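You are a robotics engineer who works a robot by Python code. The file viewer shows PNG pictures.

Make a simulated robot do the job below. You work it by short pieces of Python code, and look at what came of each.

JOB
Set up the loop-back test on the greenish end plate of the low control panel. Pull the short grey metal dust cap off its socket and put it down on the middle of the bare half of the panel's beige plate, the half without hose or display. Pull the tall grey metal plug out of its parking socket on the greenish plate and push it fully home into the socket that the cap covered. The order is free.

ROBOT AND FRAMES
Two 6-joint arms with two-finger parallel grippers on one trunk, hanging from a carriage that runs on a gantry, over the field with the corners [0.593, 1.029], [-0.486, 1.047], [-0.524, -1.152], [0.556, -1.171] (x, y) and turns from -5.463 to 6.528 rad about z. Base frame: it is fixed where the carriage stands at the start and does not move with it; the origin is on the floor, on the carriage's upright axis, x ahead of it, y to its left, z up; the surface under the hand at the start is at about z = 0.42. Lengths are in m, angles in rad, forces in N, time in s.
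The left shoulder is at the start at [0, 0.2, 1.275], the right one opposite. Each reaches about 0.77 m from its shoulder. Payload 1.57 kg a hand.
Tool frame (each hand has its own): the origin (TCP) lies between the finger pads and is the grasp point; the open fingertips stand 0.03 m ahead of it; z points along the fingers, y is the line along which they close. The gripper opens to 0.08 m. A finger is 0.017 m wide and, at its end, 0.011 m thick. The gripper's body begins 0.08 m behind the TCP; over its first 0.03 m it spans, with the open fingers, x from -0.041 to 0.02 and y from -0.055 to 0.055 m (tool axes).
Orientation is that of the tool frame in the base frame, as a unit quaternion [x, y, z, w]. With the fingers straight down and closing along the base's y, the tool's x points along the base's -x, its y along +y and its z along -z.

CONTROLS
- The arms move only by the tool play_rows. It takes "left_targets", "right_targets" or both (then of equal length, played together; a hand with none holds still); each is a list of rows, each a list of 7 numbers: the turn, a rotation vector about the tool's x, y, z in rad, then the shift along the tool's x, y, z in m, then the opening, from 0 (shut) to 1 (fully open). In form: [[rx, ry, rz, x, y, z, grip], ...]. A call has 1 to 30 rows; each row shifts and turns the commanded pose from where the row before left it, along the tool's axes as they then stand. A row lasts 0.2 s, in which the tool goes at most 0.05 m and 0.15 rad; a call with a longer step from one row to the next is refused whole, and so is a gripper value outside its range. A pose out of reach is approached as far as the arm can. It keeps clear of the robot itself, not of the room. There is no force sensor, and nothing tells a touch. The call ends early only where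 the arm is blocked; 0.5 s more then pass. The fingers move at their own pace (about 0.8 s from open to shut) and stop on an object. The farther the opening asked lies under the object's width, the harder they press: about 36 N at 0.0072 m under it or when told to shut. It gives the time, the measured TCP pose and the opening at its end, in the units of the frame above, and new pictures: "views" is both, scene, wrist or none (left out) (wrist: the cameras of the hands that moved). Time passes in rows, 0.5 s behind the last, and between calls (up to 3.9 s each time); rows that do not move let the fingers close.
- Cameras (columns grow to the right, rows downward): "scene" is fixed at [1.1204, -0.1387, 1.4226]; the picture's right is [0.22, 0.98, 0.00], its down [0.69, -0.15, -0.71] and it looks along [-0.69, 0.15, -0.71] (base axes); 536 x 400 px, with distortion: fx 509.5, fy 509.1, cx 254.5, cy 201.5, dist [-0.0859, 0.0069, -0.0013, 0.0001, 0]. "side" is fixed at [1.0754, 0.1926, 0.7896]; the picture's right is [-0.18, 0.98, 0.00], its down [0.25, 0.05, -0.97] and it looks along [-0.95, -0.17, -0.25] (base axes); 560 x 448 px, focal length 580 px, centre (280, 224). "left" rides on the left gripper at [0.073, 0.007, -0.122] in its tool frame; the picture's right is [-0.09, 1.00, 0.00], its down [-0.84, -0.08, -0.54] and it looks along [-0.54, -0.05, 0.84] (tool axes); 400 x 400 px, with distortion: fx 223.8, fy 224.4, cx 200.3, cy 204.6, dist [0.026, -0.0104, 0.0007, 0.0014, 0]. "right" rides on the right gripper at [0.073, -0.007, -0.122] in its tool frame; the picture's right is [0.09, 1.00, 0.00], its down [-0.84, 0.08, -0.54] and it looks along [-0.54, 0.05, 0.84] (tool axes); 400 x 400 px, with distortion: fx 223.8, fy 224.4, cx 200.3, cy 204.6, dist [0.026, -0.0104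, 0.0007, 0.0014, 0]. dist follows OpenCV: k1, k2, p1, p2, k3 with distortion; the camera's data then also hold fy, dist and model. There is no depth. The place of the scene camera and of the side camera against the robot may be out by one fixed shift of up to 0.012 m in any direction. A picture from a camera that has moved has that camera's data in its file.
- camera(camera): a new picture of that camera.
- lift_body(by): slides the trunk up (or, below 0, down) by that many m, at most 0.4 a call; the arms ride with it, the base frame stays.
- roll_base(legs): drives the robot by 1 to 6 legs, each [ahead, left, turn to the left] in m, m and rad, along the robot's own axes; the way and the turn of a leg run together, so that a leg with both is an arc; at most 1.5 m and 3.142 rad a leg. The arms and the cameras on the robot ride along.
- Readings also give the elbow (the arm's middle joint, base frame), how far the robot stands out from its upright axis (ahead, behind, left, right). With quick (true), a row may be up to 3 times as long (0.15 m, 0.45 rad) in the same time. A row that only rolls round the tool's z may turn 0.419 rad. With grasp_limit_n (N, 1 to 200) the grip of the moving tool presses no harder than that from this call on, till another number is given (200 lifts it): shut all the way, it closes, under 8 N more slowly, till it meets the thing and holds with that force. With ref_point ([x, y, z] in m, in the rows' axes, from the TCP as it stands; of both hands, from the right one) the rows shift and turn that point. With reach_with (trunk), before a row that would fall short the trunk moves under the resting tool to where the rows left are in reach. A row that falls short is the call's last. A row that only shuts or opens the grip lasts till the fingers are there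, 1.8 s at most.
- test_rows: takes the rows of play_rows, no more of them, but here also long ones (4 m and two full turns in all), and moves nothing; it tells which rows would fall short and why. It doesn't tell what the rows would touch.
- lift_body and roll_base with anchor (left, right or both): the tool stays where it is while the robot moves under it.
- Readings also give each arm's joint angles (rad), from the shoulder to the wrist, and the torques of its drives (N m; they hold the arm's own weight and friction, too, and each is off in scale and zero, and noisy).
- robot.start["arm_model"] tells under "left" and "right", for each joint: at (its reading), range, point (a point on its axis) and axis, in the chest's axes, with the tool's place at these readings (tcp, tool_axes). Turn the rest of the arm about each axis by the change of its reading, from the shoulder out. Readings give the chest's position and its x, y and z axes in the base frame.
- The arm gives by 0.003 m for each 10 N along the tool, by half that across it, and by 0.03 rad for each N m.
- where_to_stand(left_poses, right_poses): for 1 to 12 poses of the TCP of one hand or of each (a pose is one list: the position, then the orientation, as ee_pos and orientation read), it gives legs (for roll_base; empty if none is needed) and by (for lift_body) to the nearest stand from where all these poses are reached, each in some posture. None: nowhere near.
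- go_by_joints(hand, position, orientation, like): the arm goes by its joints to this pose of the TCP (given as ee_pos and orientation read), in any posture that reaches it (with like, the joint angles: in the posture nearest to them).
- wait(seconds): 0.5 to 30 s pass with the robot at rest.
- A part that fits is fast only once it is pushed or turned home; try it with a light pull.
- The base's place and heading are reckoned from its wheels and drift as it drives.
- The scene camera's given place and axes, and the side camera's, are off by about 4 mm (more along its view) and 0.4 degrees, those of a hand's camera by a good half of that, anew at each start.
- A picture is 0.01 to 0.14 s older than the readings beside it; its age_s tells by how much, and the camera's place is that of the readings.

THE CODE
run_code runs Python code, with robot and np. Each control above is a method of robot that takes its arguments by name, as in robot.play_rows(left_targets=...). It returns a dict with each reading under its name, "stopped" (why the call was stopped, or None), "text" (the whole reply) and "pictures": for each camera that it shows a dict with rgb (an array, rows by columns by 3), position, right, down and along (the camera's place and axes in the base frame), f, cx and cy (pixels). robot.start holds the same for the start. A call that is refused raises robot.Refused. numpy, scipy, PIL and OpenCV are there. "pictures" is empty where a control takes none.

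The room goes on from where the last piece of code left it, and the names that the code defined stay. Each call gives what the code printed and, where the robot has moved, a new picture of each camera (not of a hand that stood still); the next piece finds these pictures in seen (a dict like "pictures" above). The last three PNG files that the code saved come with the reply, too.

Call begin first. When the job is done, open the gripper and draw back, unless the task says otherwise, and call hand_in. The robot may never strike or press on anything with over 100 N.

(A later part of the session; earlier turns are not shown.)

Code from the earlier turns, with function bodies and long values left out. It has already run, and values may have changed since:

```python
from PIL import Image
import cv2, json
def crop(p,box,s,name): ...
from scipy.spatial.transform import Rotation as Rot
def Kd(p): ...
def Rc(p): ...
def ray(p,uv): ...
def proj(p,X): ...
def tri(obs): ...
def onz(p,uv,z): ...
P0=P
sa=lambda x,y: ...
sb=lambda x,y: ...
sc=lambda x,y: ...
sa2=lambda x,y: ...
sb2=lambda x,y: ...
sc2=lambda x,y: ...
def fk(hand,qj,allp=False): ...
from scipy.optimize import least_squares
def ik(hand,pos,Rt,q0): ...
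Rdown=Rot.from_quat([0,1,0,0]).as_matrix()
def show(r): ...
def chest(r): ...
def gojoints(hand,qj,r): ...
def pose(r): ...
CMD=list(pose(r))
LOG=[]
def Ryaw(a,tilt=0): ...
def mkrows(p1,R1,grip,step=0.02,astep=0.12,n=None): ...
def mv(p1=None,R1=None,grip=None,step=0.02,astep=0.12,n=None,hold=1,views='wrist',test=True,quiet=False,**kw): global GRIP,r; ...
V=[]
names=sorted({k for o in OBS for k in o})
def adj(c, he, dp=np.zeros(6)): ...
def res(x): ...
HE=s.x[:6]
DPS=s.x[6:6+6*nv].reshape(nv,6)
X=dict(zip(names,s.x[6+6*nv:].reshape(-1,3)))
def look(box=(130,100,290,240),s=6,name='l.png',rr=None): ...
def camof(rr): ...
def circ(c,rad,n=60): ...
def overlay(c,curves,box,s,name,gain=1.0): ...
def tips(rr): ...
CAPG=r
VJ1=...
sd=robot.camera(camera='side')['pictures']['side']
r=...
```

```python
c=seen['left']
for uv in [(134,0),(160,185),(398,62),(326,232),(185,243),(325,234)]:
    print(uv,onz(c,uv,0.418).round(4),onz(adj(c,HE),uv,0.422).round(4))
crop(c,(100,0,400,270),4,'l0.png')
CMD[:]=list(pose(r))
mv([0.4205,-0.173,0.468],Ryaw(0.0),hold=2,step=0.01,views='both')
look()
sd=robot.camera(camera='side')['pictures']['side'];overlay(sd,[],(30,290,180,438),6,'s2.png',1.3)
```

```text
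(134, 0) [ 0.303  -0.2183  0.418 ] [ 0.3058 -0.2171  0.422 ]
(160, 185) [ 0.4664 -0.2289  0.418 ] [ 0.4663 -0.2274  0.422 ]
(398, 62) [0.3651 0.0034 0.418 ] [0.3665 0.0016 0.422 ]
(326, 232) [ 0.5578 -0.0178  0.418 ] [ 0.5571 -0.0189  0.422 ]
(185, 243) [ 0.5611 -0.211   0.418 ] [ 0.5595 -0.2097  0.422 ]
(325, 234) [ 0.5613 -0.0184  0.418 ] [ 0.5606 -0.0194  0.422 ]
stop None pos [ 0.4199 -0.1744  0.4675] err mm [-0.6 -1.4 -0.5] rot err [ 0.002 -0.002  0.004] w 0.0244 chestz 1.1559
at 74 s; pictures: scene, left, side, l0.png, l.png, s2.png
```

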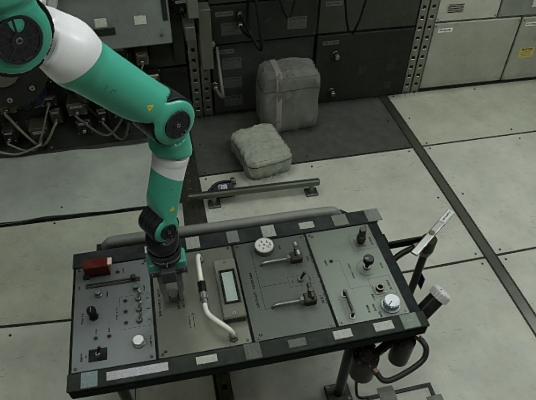

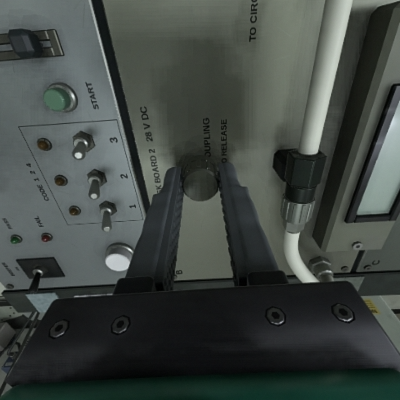

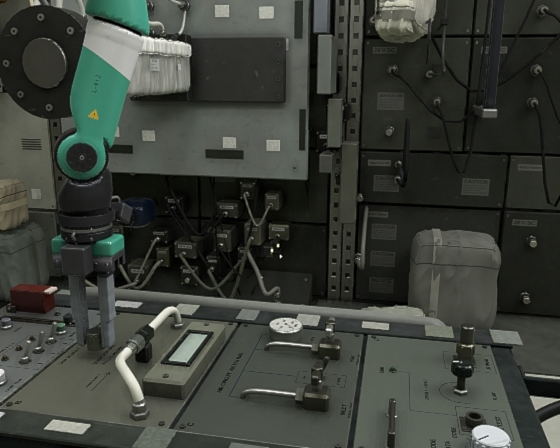

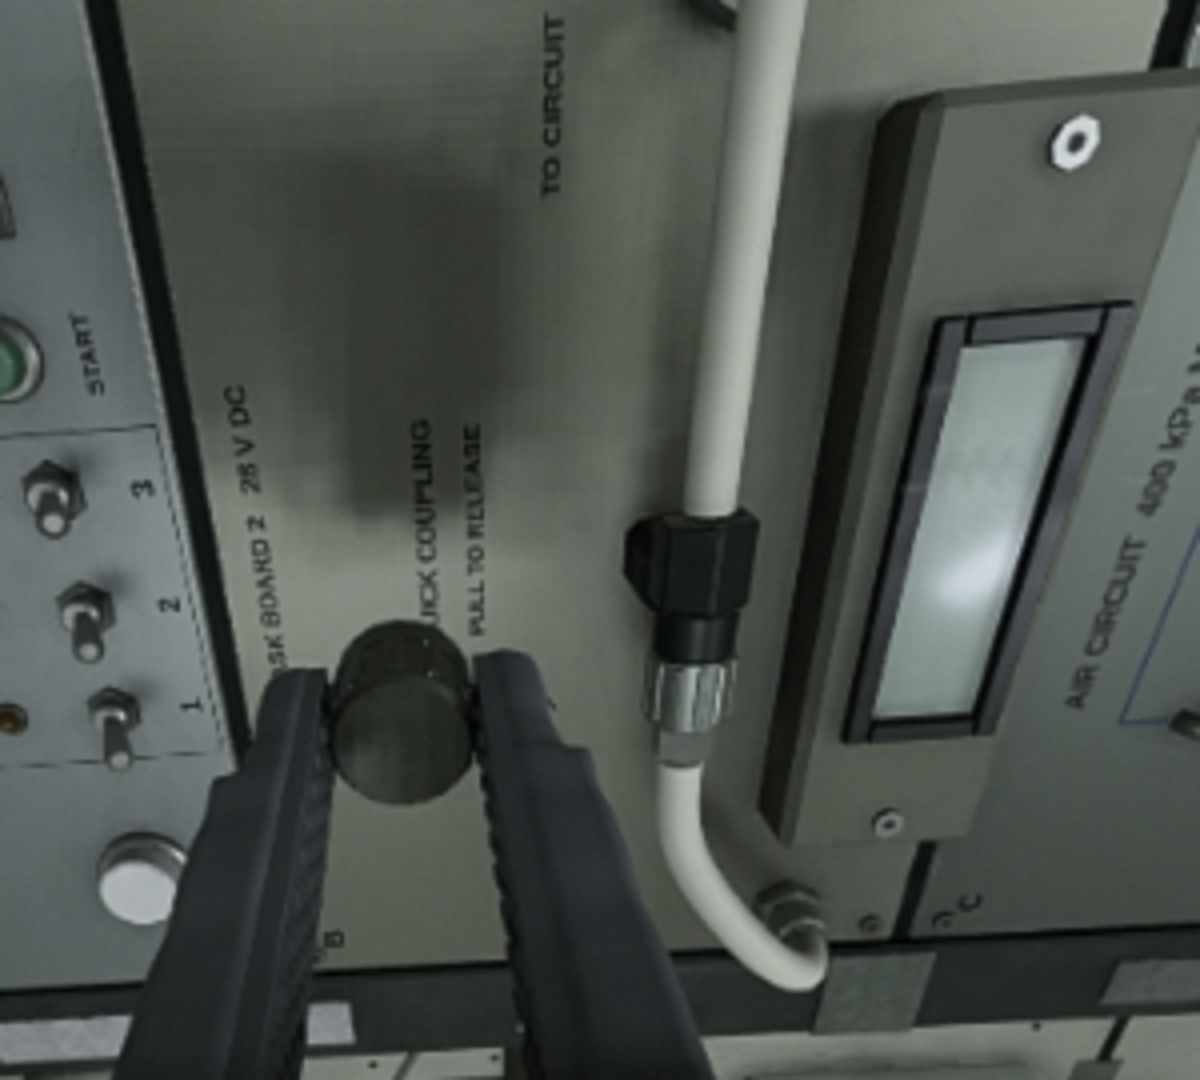

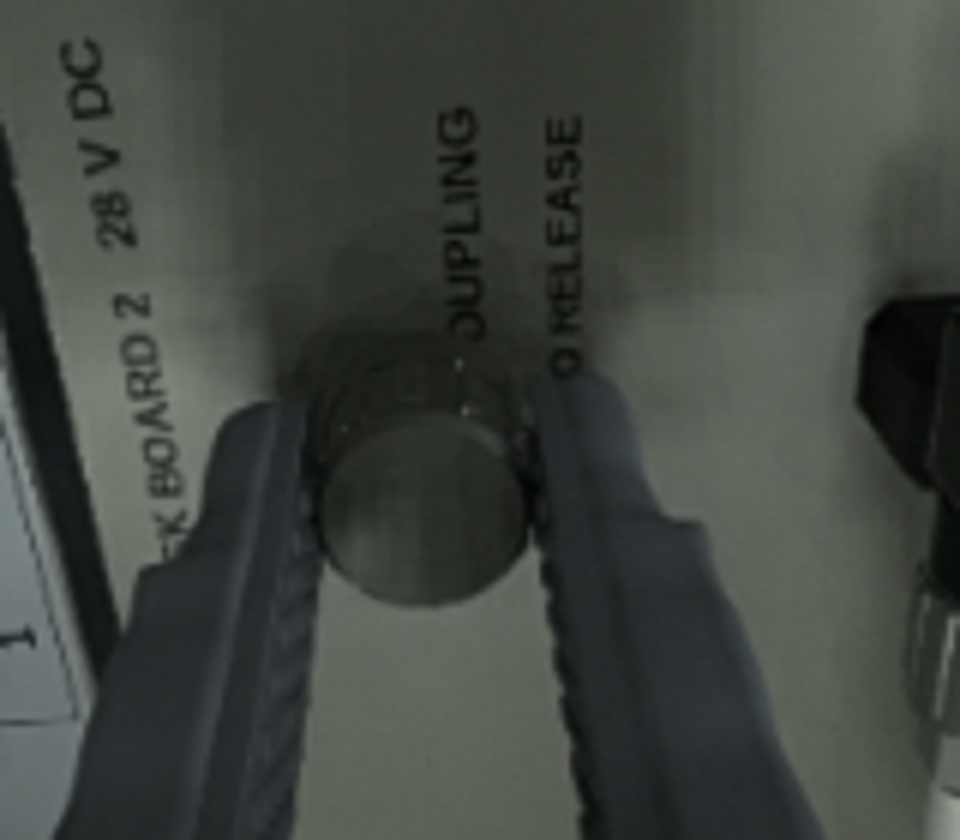

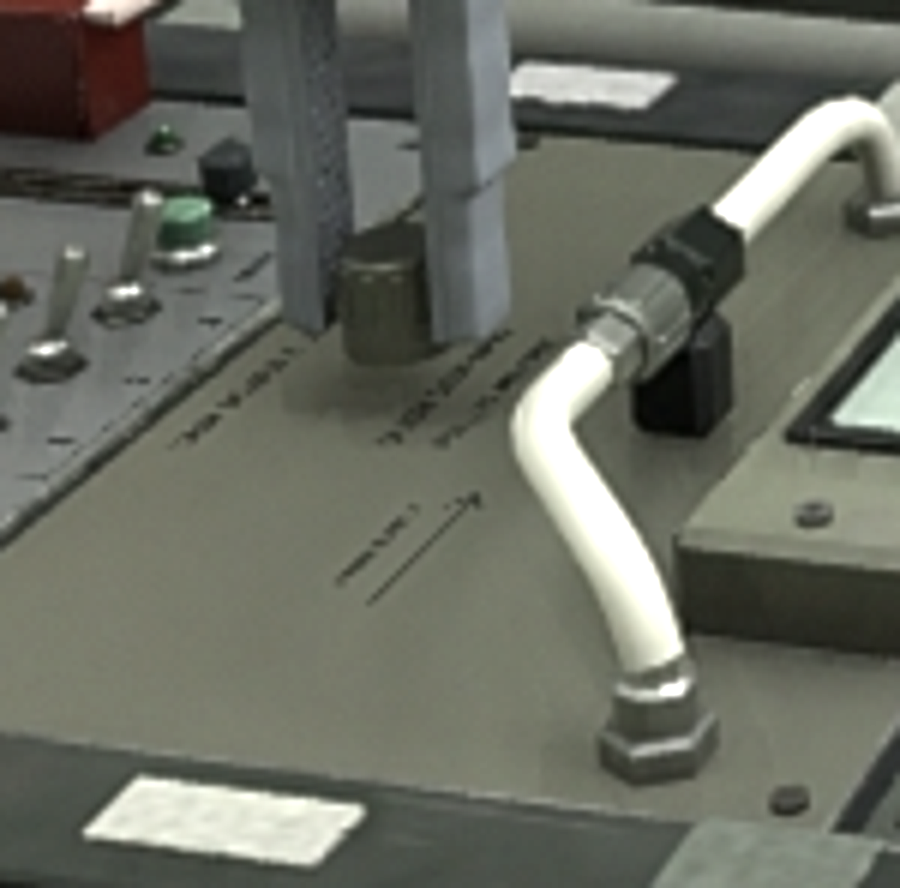

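```python
def gray(rr,cam='left'): return cv2.cvtColor(rr['pictures'][cam]['rgb'],cv2.COLOR_RGB2GRAY).astype(np.float32)
def relmove(ra,rb,zplane,mask):
    # camera translation between two pictures from features of the plate
    ga,gb=gray(ra).astype(np.uint8),gray(rb).astype(np.uint8)
    p=cv2.goodFeaturesToTrack(ga,200,0.02,5,mask=mask)
    q,st,_=cv2.calcOpticalFlowPyrLK(ga,gb,p,None,winSize=(13,13),maxLevel=2)
    p=p[st[:,0]==1,0];q=q[st[:,0]==1,0];c=ra['pictures']['left']
    Xs=np.array([onz(c,u,zplane) for u in p])
    s=least_squares(lambda d:(proj(adj(c,np.zeros(6),np.r_[d,0,0,0]),Xs)-q).ravel(),np.zeros(3),loss='soft_l1',f_scale=0.2,x_scale=1e-3)
    return s.x*1e3,len(p),np.median(abs(s.fun))
mask=np.zeros((400,400),np.uint8);mask[0:160,0:290]=255;mask[150:290,0:115]=255;mask[145:,140:260]=0
prev=r
for z in (0.462,0.459,0.4565,0.454):
    mv([0.4205,-0.173,z],hold=2,step=0.002);print(relmove(prev,r,0.418,mask),r['left_joint torques']);prev=r
sd=robot.camera(camera='side')['pictures']['side'];overlay(sd,[],(30,290,180,438),6,'s2.png',1.3)
```

```text
stop None pos [ 0.4213 -0.1732  0.4632] err mm [ 0.8 -0.2  1.2] rot err [ 0.002 -0.002  0.004] w 0.0244 chestz 1.1559
(array([ 0.05589781,  1.19833665, -6.25091453]), 128, np.float64(0.11201641882486513)) [-0.17, -7.61, 0.08, 0.28, -0.01, -0.07, 0.07]
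stop None pos [ 0.4205 -0.1733  0.4597] err mm [ 0.  -0.3  0.7] rot err [ 0.002 -0.002  0.004] w 0.0244 chestz 1.1559
(array([-0.16441497,  0.28373452, -3.13968462]), 133, np.float64(0.07747159890525523)) [-0.33, -7.14, 0.22, 0.05, 0.0, -0.1, 0.02]
stop None pos [ 0.4196 -0.1738  0.4563] err mm [-0.9 -0.8 -0.2] rot err [ 0.002 -0.002  0.004] w 0.0244 chestz 1.1559
(array([-0.29107498, -0.54986599, -2.92163076]), 121, np.float64(0.10435203540372129)) [-0.79, -7.94, 0.0, 0.23, 0.03, -0.03, 0.08]
stop None pos [ 0.4206 -0.1734  0.4547] err mm [ 0.1 -0.4  0.7] rot err [ 0.    -0.002  0.004] w 0.0244 chestz 1.1559
(array([ 0.5302471 , -0.13441727, -1.2365465 ]), 106, np.float64(0.062367647706722096)) [-0.62, -7.0, -0.02, 0.18, -0.05, -0.07, 0.04]
at 78 s; pictures: scene, left, side, s2.png
```

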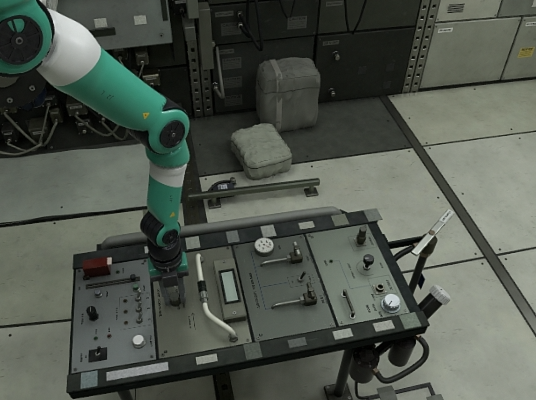

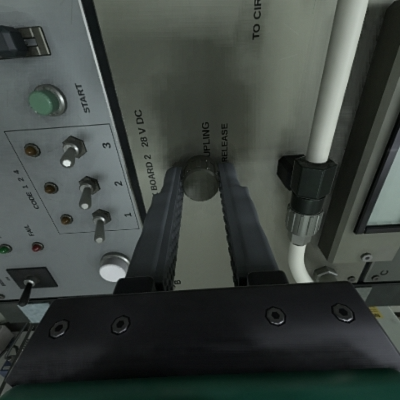

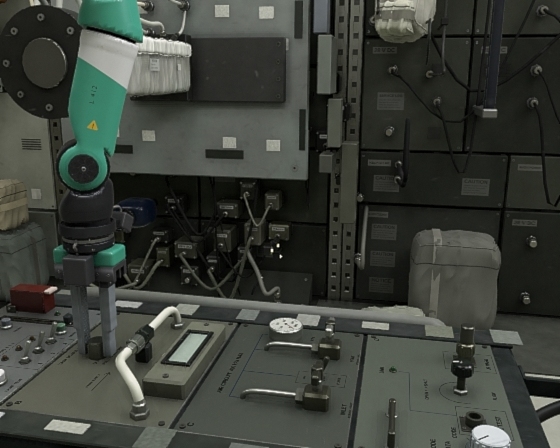

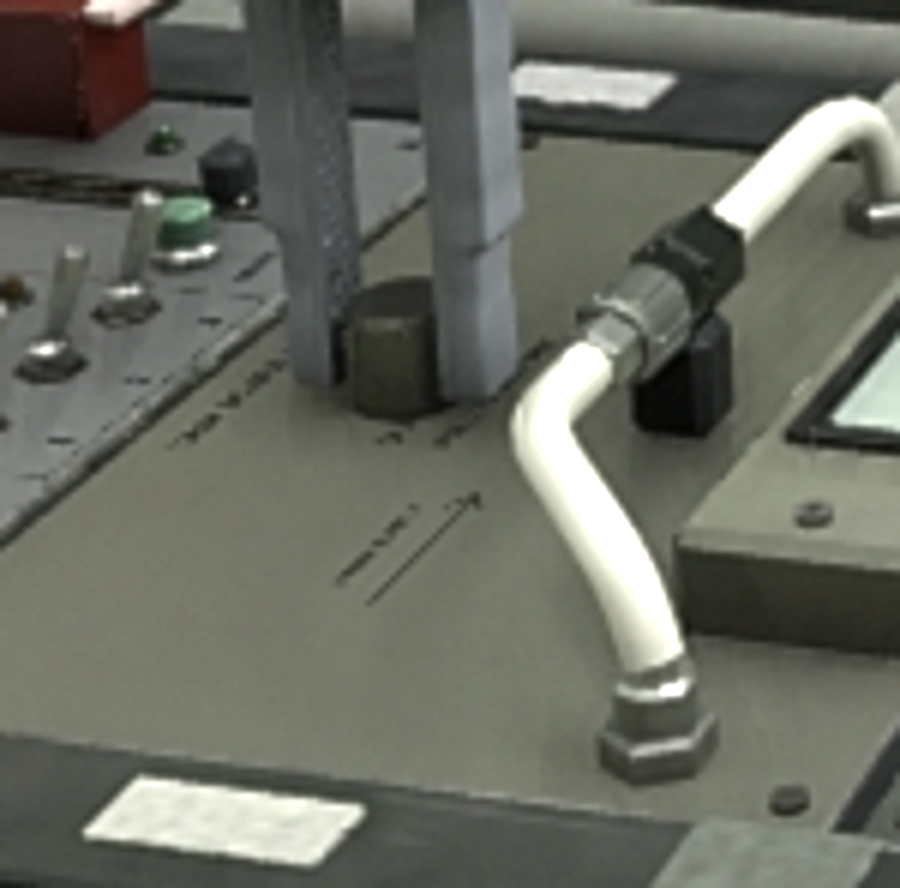

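```python
for z in (0.452,):
    mv([0.4205,-0.173,z],hold=2,step=0.002);print(relmove(prev,r,0.418,mask),r['left_joint torques']);prev=r
look()
```

```text
stop None pos [ 0.4206 -0.1732  0.4546] err mm [ 0.1 -0.2  2.6] rot err [-0.006 -0.002  0.004] w 0.0244 chestz 1.156
(array([0.09344837, 0.02329892, 0.4764706 ]), 121, np.float64(0.1341831928777637)) [-0.8, -7.2, 0.08, -0.8, -0.11, -0.55, 0.06]
at 79 s; pictures: scene, side, l.png
```

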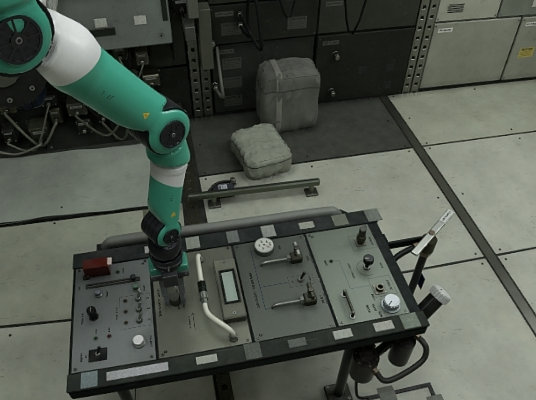

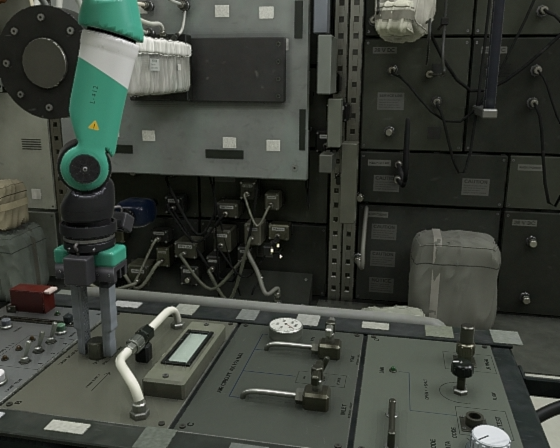

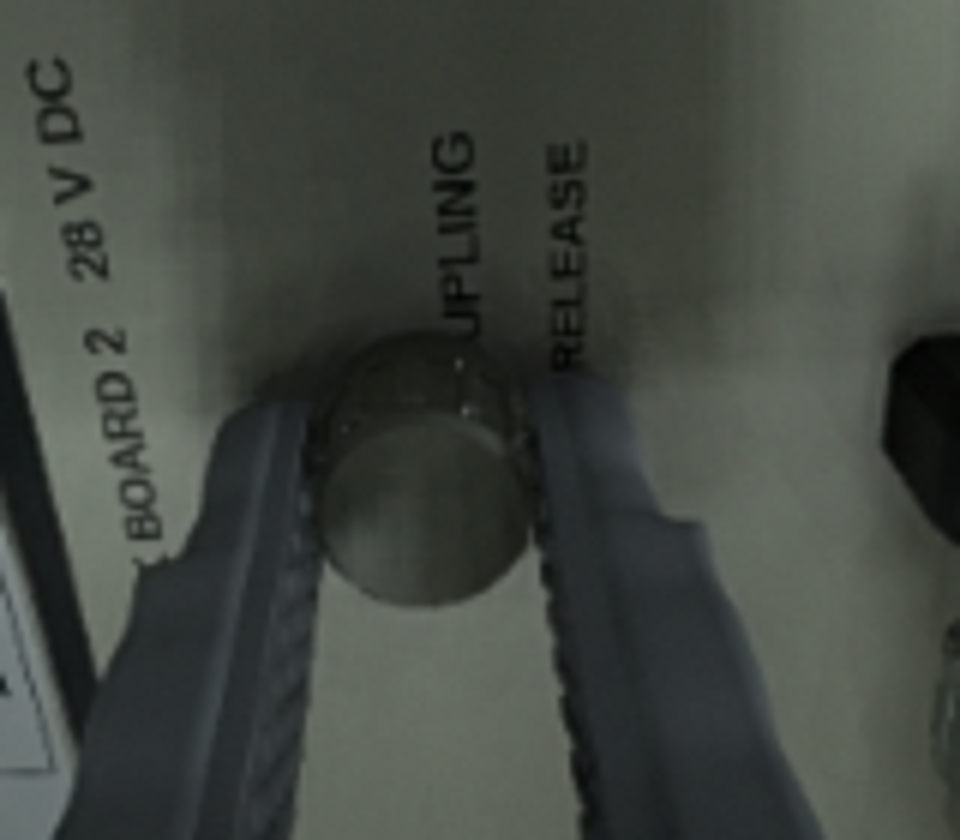

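```python
mv([0.4205,-0.173,0.454],hold=1,views='none')
mv(grip=0.33,hold=2,views='none')
mv(grip=0.55,hold=2,views='none')
mv([0.4205,-0.173,0.535],hold=2,step=0.01,views='both')
look((100,0,400,270),4)
CAPPL=r
sd=robot.camera(camera='side')['pictures']['side'];overlay(sd,[],(30,290,180,438),6,'s2.png',1.3)
```

```text
stop None pos [ 0.4206 -0.1733  0.4547] err mm [ 0.1 -0.3  0.7] rot err [-0.004 -0.004  0.004] w 0.0244 chestz 1.1557
stop None pos [ 0.4199 -0.1746  0.4537] err mm [-0.6 -1.6 -0.3] rot err [-0.002  0.002  0.004] w 0.0261 chestz 1.1558
stop None pos [ 0.42   -0.1747  0.4537] err mm [-0.5 -1.7 -0.3] rot err [-0.002  0.     0.004] w 0.0444 chestz 1.1559
stop None pos [ 0.4205 -0.1734  0.5342] err mm [ 0.  -0.4 -0.8] rot err [-0.002  0.002  0.004] w 0.0444 chestz 1.1559
at 84 s; pictures: scene, left, side, l.png, s2.png
```

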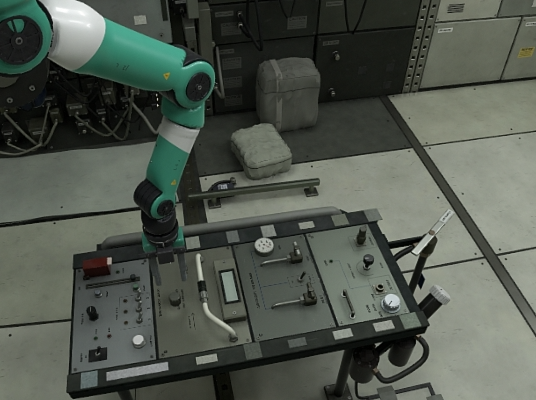

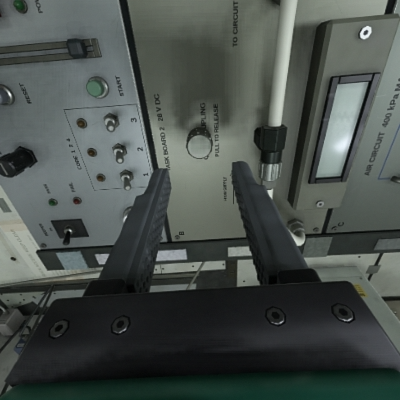

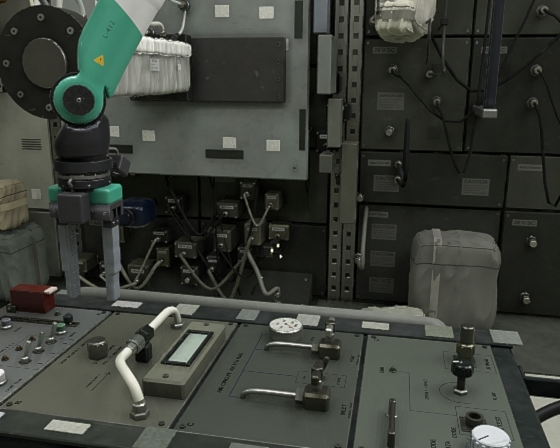

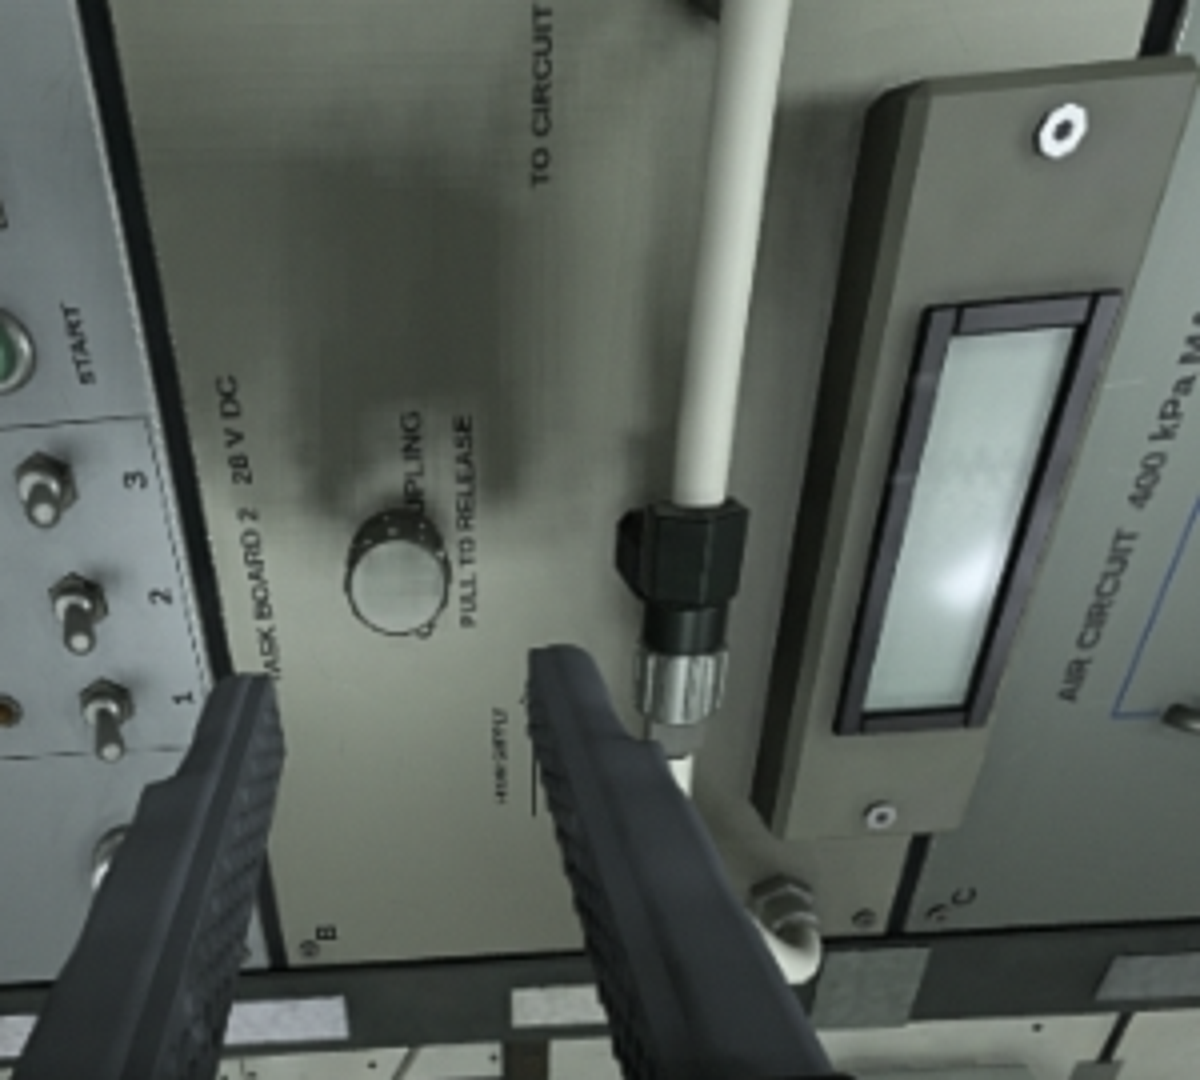

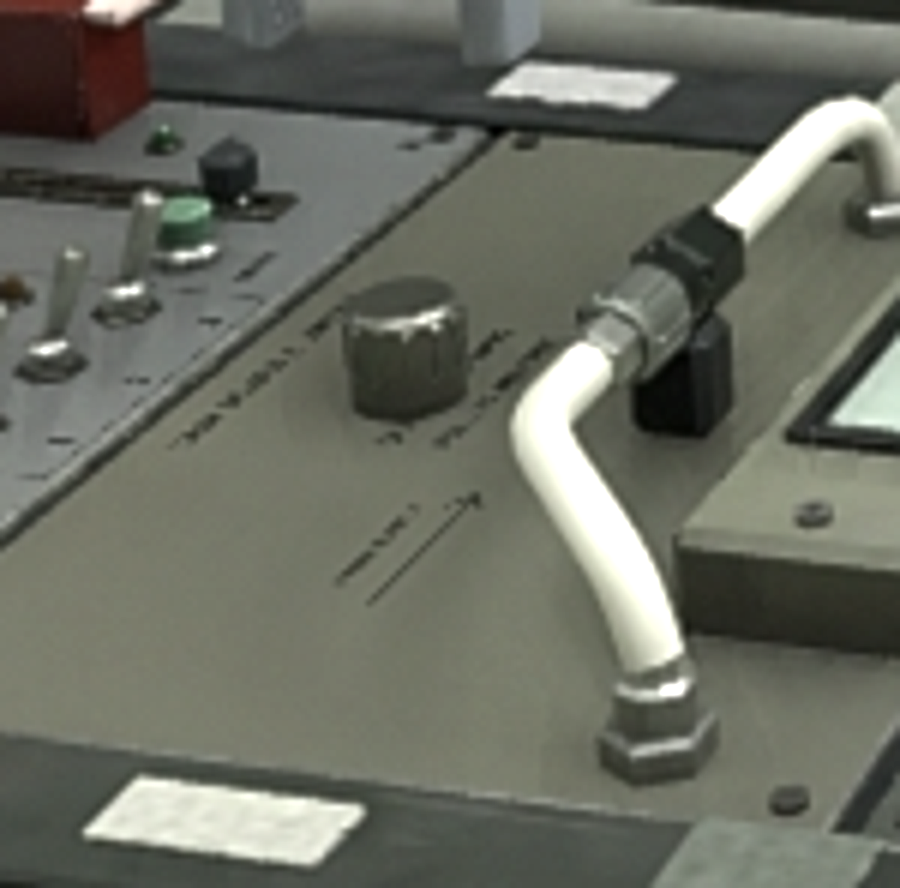

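```python
r=robot.roll_base(legs=[[0,0.478,0]]);show(r)
CMD[:]=list(pose(r))
mv([0.42,0.305,0.525],Ryaw(0),grip=0.6,hold=2);W0=r
mv([0.3404,0.311,0.515],hold=3,step=0.015,views='both');W1=r
overlay(camof(r),[(circ(X['plug'],0.009),(255,255,0)),(np.array([X[k] for k in names if k!='S1pp']),(0,255,255))],(130,80,290,220),6,'l.png',1.6)
sd=robot.camera(camera='side')['pictures']['side'];overlay(sd,[],(420,290,520,400),8,'s2.png',1.5)
```

```text
{'stopped': None, 't': 87.1, 'left_ee_pos': [0.4177, 0.2966, 0.5336], 'left_orientation': [-0.002, 1.0, -0.001, 0.0], 'left_width': 0.0444, 'left_joint angles': [-1.054, -1.07, 0.0, 1.607, 0.003, -0.536, 1.051], 'left_joint torques': [-0.25, -8.69, 0.03, 1.15, -0.01, -0.01, 0.04], 'chest position': [0.4976, -0.04, 1.1541], 'robot x, y, heading': [0.4982, -0.0371, 0.005]}
stop None pos [0.42   0.3056 0.5272] err mm [0.  0.6 2.2] rot err [-0.002  0.     0.004] w 0.0483 chestz 1.1541
stop None pos [0.3404 0.3117 0.5163] err mm [0.  0.7 1.3] rot err [-0.002  0.     0.004] w 0.0483 chestz 1.1541
at 90 s; pictures: scene, right, left, side, l.png, s2.png
```

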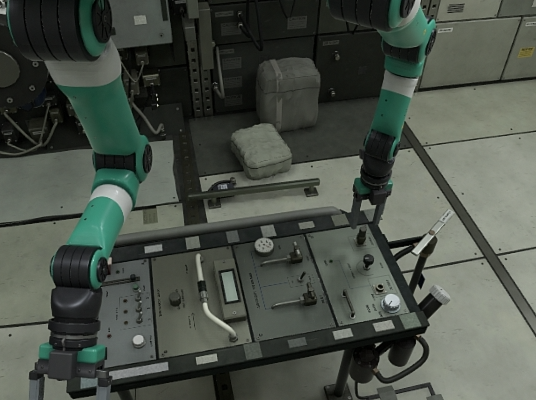

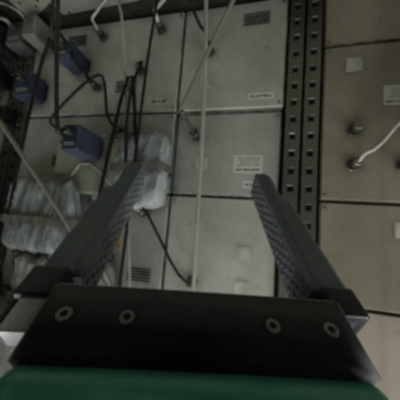

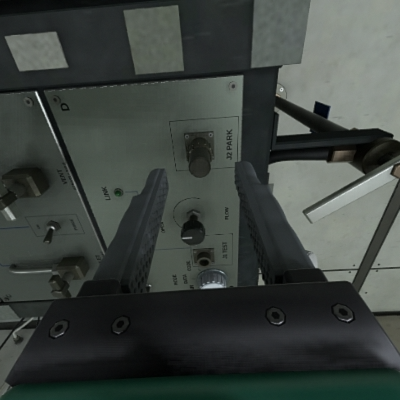

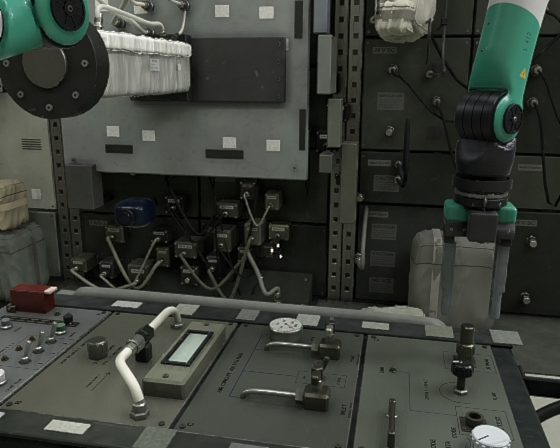

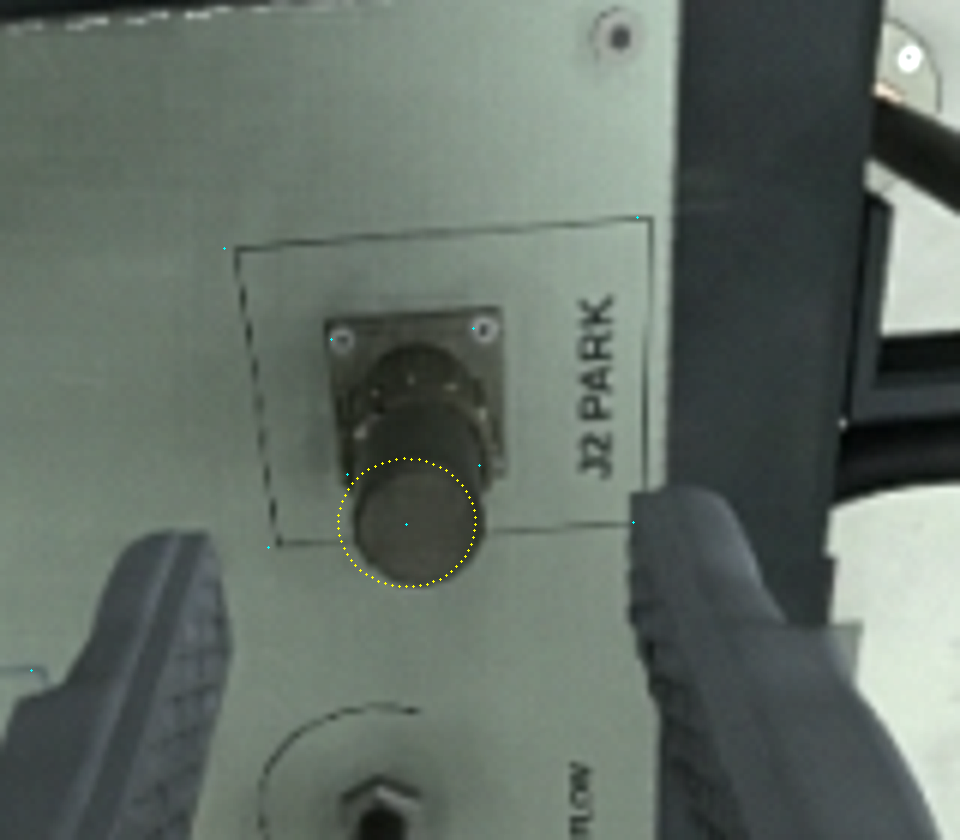

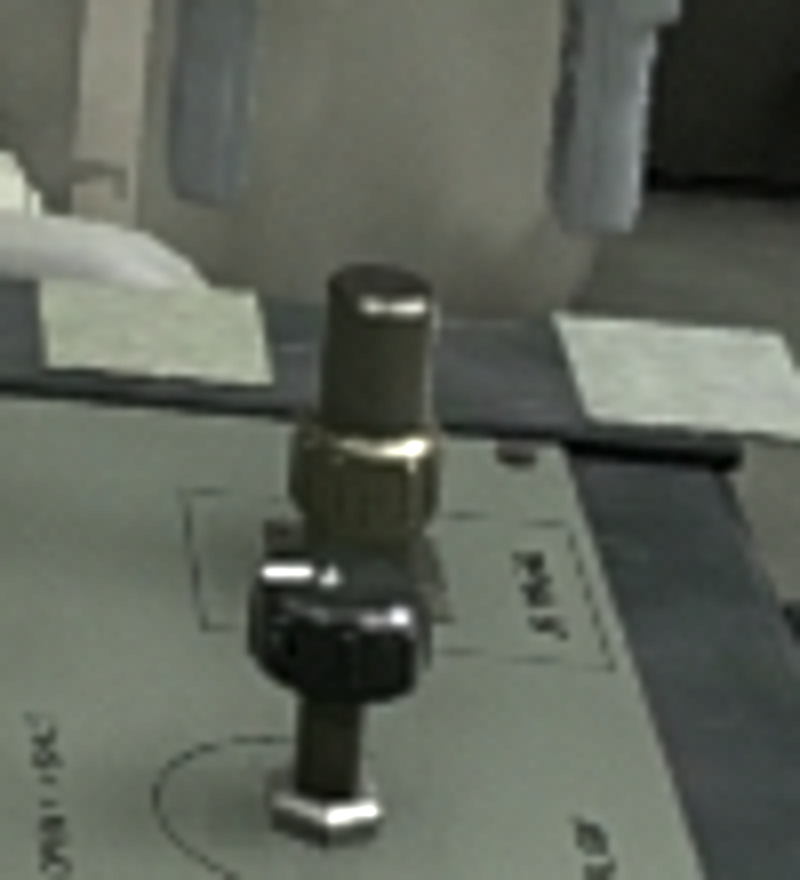

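```python
ZP=0.422
def hp(img):
    g=np.log(cv2.cvtColor(img,cv2.COLOR_RGB2GRAY).astype(np.float32)+8)
    return g-cv2.GaussianBlur(g,(0,0),3)
def ortho(c,img,cx,cy,hx,hy,res,z=ZP):
    xs=cx+np.arange(-int(round(hx/res)),int(round(hx/res))+1)*res;ys=cy+np.arange(-int(round(hy/res)),int(round(hy/res))+1)*res
    G=np.stack(np.meshgrid(xs,ys,indexing='ij'),-1).reshape(-1,2)
    pc=(np.c_[G,np.full(len(G),z)]-c['position'])@Rc(c).T
    x,y=pc[:,0]/pc[:,2],pc[:,1]/pc[:,2];k1,k2,p1,p2,k3=c['dist'];r2=x*x+y*y;f=1+k1*r2+k2*r2*r2
    u=c['f']*(x*f+2*p1*x*y+p2*(r2+2*x*x))+c['cx'];v=c['fy']*(y*f+p1*(r2+2*y*y)+2*p2*x*y)+c['cy']
    return cv2.remap(img,u.reshape(len(xs),len(ys)).astype(np.float32),v.reshape(len(xs),len(ys)).astype(np.float32),cv2.INTER_CUBIC)
CV=[adj(V[i]['pictures']['left'],HE,DPS[i]) for i in range(6)]
o=[ortho(CV[i],CV[i]['rgb'],0.42,0.27,0.15,0.09,0.0003) for i in (0,1)]
Image.fromarray(np.hstack(o)).save('o.png')
```

```text
at 90 s; pictures: o.png
```

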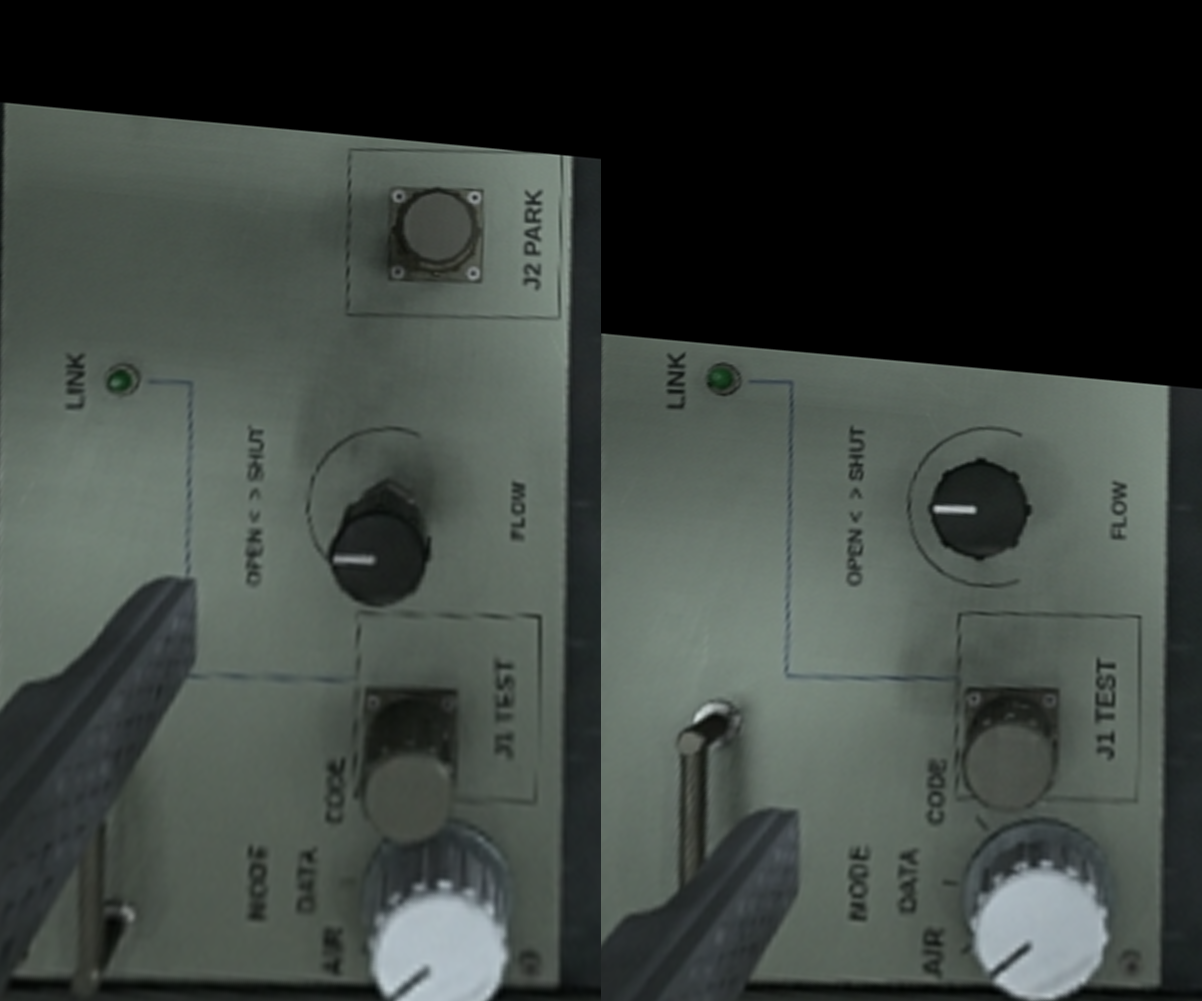

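```python
RES=0.00025
def w_(c,r_): return (0.27+r_*0.0003,0.18+c*0.0003)
PT={}
def addp(n,i,xy,hx,hy,z=ZP):
    PT[n]=dict(X=np.array([xy[0],xy[1],z]),hx=hx,hy=hy,T=ortho(CV[i],hp(CV[i]['rgb']),xy[0],xy[1],hx,hy,RES,z))
for n,(c,r_),hx,hy in [('B2pm',(347,315),.006,.006),('B2pp',(559,318),.006,.0025),('PARK',(534,215),.009,.005),('J2',(532,272),.007,.005),('LINK',(75,380),.01,.005),('b1',(191,382),.006,.006)]: addp(n,0,w_(c,r_),hx,hy)
addp('B2mm',2,X['B2mm'][:2],.006,.006);addp('B2mp',2,X['B2mp'][:2],.006,.0025);addp('D',2,(0.3005,0.1935),.005,.005)
for n,(c,r_),hx,hy in [('SHUT',(256,450),.009,.005),('<>',(255,508),.008,.005),('OPEN',(254,562),.009,.005),('FLOW',(518,510),.011,.005),('arc',(410,434),.004,.007),('B1mm',(358,613),.005,.006),('B1mp',(539,617),.006,.005),('B1pp',(537,802),.006,.005),('TEST',(505,685),.009,.005),('J1',(503,742),.006,.005),('b2',(186,676),.006,.006),('CODE',(335,790),.011,.004),('MODE',(258,882),.012,.005),('DATA',(307,880),.011,.005)]: addp(n,1,w_(c,r_),hx,hy)
def match(c,sr=0.004,th=0.72):
    H=hp(c['rgb']);out={}
    for n,p in PT.items():
        uv=proj(c,p['X'])[0]
        if not(10<uv[0]<390 and 10<uv[1]<278): continue
        S=ortho(c,H,p['X'][0],p['X'][1],p['hx']+sr,p['hy']+sr,RES,p['X'][2])
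        M=cv2.matchTemplate(S,p['T'],cv2.TM_CCOEFF_NORMED);i,j=np.unravel_index(M.argmax(),M.shape)
        if M[i,j]<th or i in(0,M.shape[0]-1) or j in(0,M.shape[1]-1): continue
        di=.5*(M[i-1,j]-M[i+1,j])/(M[i-1,j]-2*M[i,j]+M[i+1,j]);dj=.5*(M[i,j-1]-M[i,j+1])/(M[i,j-1]-2*M[i,j]+M[i,j+1])
        d=np.array([i+di-(M.shape[0]-1)/2,j+dj-(M.shape[1]-1)/2,0])*RES
        out[n]=proj(c,p['X']+d)[0]
    return out
def locate(rr,verbose=True,rs=0.002):
    c0=camof(rr);c=c0
    for it in range(2):
        m=match(c,0.005 if it==0 else 0.0015);ks=list(m);Xs=np.array([PT[k].get('Xr',PT[k]['X']) for k in ks]);U=np.array([m[k] for k in ks])
        s=least_squares(lambda d:np.r_[((proj(adj(c0,np.zeros(6),d),Xs)-U)/0.2).ravel(),d[:3]/0.004,d[3:5]/rs,d[5]/0.01],np.zeros(6),loss='soft_l1',x_scale=1e-3)
        c=adj(c0,np.zeros(6),s.x)
    if verbose: print('n',len(ks),'med px',round(float(np.median(abs(s.fun[:-6]))*.2),3),'corr',(s.x*1e3).round(2))
    return c,m
VV=V+[VJ1,W0,W1,CAPG]
LC=[locate(v) for v in VV]
for i in (7,8): 
    pass
o=[ortho(LC[7][0],LC[7][0]['rgb'],0.49,0.3033,0.02,0.02,0.00007,0.425),ortho(LC[8][0],LC[8][0]['rgb'],0.3405,0.311,0.02,0.02,0.00007,0.425)]
Image.fromarray(np.clip(np.hstack(o)*1.5,0,255).astype(np.uint8)).save('o.png');print(o[0].shape)
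```

```text
n 18 med px 0.022 corr [ 0.07 -0.71 -0.72 -0.68 -0.43 -0.36]
n 16 med px 0.006 corr [-0.16 -0.05 -0.33  0.   -0.09  0.18]
n 17 med px 0.046 corr [-0.6   0.65  0.4  -0.61 -0.57 -0.04]
n 17 med px 0.056 corr [ 0.34 -0.42  0.1   0.25  0.74 -1.46]
n 17 med px 0.09 corr [-0.82  0.25  0.29  0.37  0.03  0.2 ]
n 17 med px 0.067 corr [ 0.38 -0.23  0.85 -0.69 -1.16 -1.24]
n 17 med px 0.096 corr [-1.14 -0.3   0.15 -1.71  0.34  0.15]
n 11 med px 0.057 corr [-0.55 -0.68  0.68 -0.45 -0.12 -1.13]
n 15 med px 0.056 corr [ 0.7   0.71  0.25 -0.87  0.21 -2.52]
n 10 med px 0.064 corr [-0.4  -1.83  0.26 -0.16  0.35  0.15]
n 10 med px 0.073 corr [-0.07  0.23  0.34 -0.48 -0.13 -1.83]
(573, 573, 3)
at 90 s; pictures: o.png
```

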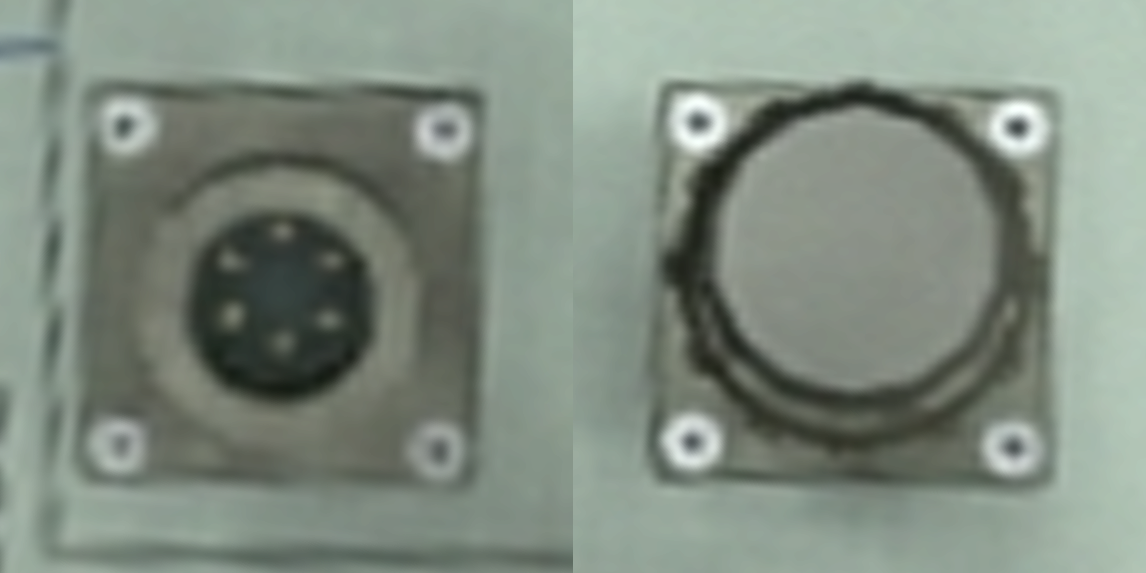

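```python
J2=np.array([0.34038,0.31072]);J1=np.array([0.49014,0.30298])
ts=[];Rs=[]
for v in LOG:
    if 'left' in v['pictures']:
        p,R=pose(v);c=camof(v);ts.append(Rc(c)@(p-c['position']));Rs.append(Rc(c)@R)
TC=np.mean(ts,0);RC=Rot.from_matrix(np.array(Rs)).mean().as_matrix()
def toolof(c): return c['position']+Rc(c).T@TC,Rc(c).T@RC
def where(rr=None,verbose=False):
    c,m=locate(rr or r,verbose);p,R=toolof(c)
    print('   true TCP',(p*1e3).round(2),'tips',((p+R[:,2]*0.02)*1e3).round(2),'tilt',(Rot.from_matrix(R@Rdown.T).as_rotvec()*1e3).round(1),'n',len(m));return p,R,c
where(CAPG);where(W1)
p,R,c=where(W1)
d=np.r_[J2,0]-np.r_[(p+R[:,2]*0.02)[:2],0];print(d)
mv([CMD[0][0]+d[0],CMD[0][1]+d[1],0.50],hold=2,step=0.008);where()
mv([CMD[0][0],CMD[0][1],0.480],hold=3,step=0.005,views='both');where()
look()
sd=robot.camera(camera='side')['pictures']['side'];overlay(sd,[],(420,290,520,400),8,'s2.png',1.5)
```

```text
true TCP [491.49 303.14 458.62] tips [491.55 303.04 438.62] tilt [-4.9 -3.1 -3.8] n 10
   true TCP [340.37 311.58 516.67] tips [340.36 311.54 496.67] tilt [-1.6  0.5  4.5] n 10
   true TCP [340.37 311.58 516.67] tips [340.36 311.54 496.67] tilt [-1.6  0.5  4.5] n 10
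[ 1.73265438e-05 -8.23590783e-04  0.00000000e+00]
stop None pos [0.341  0.312  0.5025] err mm [0.6 1.8 2.5] rot err [-0.002  0.     0.004] w 0.0483 chestz 1.1541
   true TCP [341.   311.01 502.16] tips [340.97 310.93 482.16] tilt [-3.5  1.2  3.6] n 14
stop None pos [0.3409 0.3116 0.4821] err mm [0.5 1.4 2.1] rot err [-0.002  0.     0.004] w 0.0483 chestz 1.1541
   true TCP [340.   310.39 481.82] tips [339.99 310.35 461.82] tilt [-1.8  0.6  4.5] n 8
at 92 s; pictures: scene, left, side, l.png, s2.png
```

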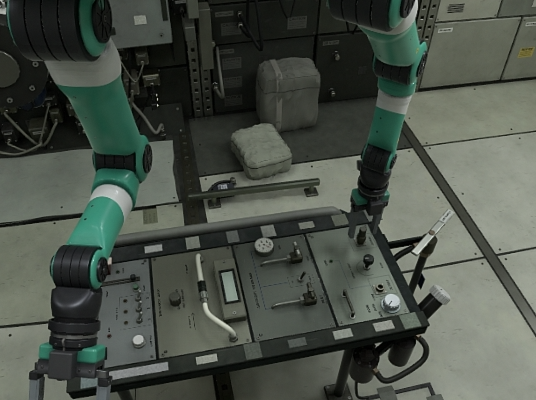

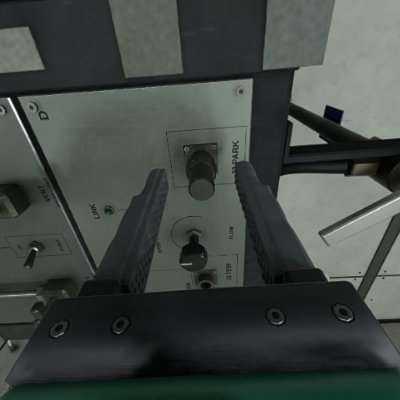

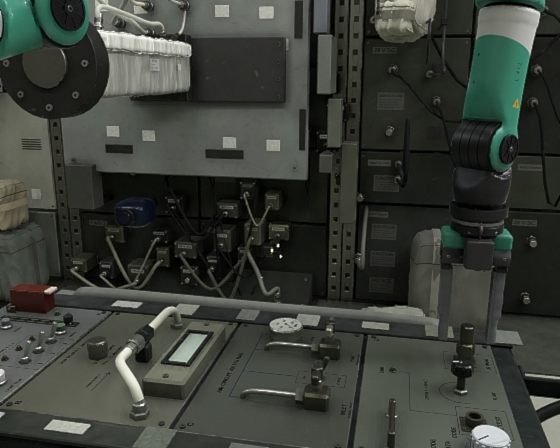

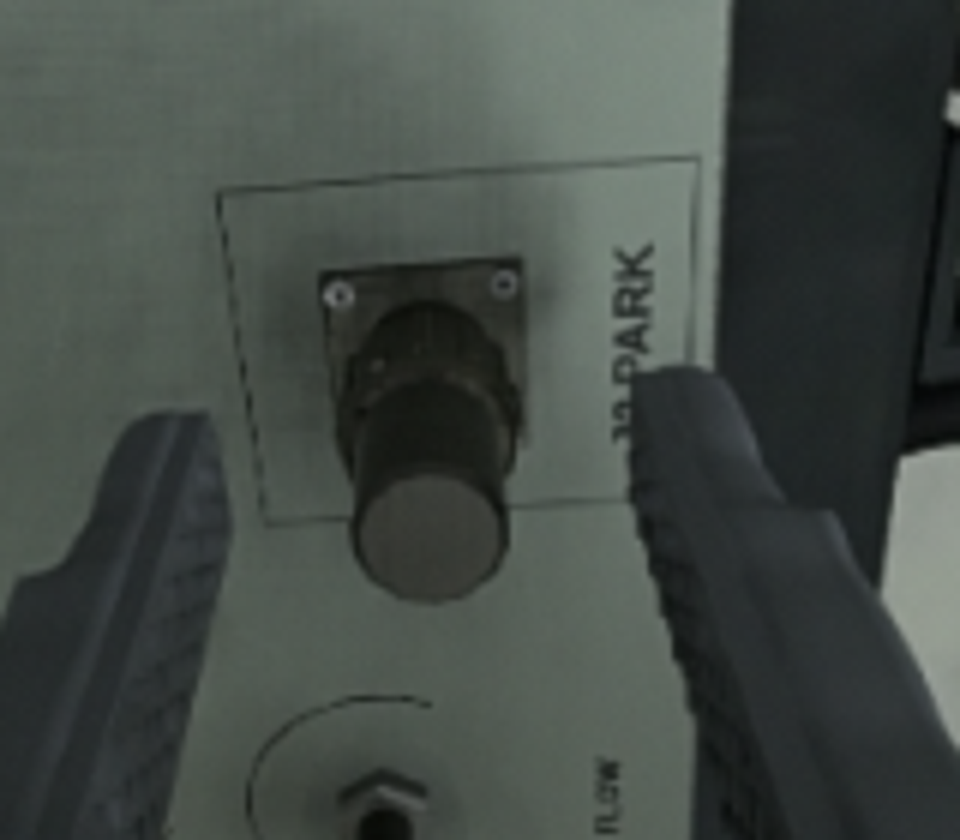

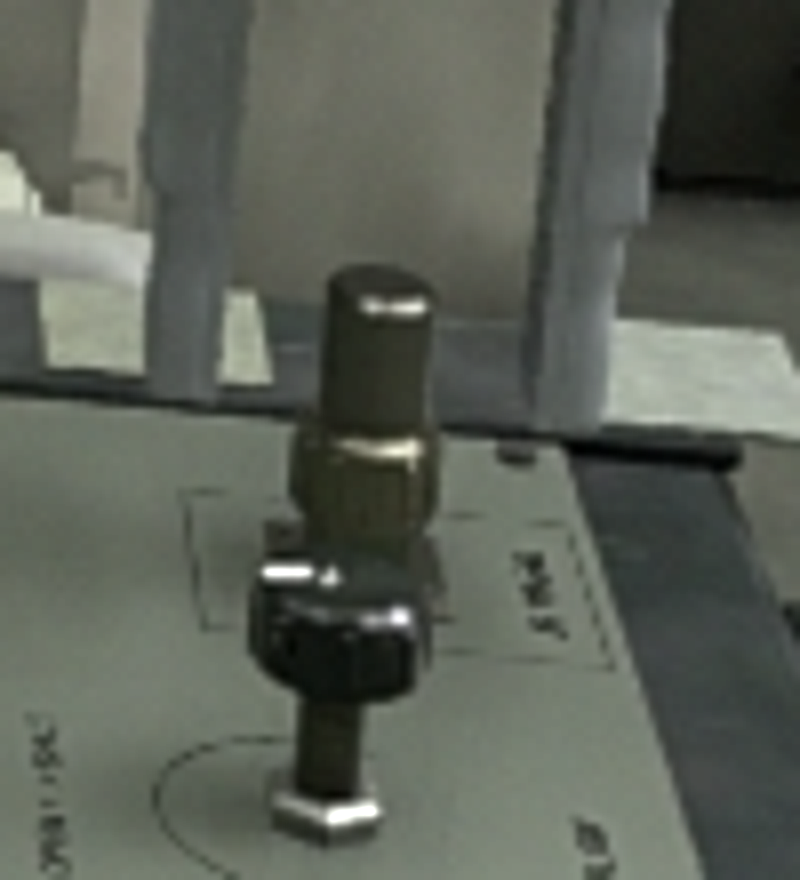

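```python
mv([CMD[0][0]+0.0002,CMD[0][1]+0.0003,0.4775],hold=2,step=0.002);where();PRE=r
mv(grip=0.3,hold=1,views='none')
mv(grip=0.0,hold=4,views='both');where();PG=r;print(r['left_joint torques'],CMD[0])
look()
sd=robot.camera(camera='side')['pictures']['side'];overlay(sd,[],(420,290,520,400),8,'s2.png',1.5)
```

```text
stop None pos [0.3403 0.3111 0.4788] err mm [-0.3  0.6  1.3] rot err [-0.004  0.     0.004] w 0.0483 chestz 1.1541
   true TCP [340.26 311.26 479.  ] tips [340.28 311.23 459.  ] tilt [-1.6 -1.   4.5] n 8
stop None pos [0.3404 0.3112 0.4788] err mm [-0.2  0.7  1.3] rot err [-0.004  0.     0.004] w 0.0246 chestz 1.1541
stop None pos [0.3405 0.3106 0.4788] err mm [-0.1  0.1  1.3] rot err [-0.004  0.     0.004] w 0.0165 chestz 1.1541
   true TCP [340.48 311.04 479.02] tips [340.5  310.96 459.02] tilt [-3.9 -1.1  4.1] n 9
[-0.62, -9.84, -0.05, -0.79, -0.06, -0.32, 0.04] [0.34061733 0.31047641 0.4775    ]
at 96 s; pictures: scene, left, side, l.png, s2.png
```

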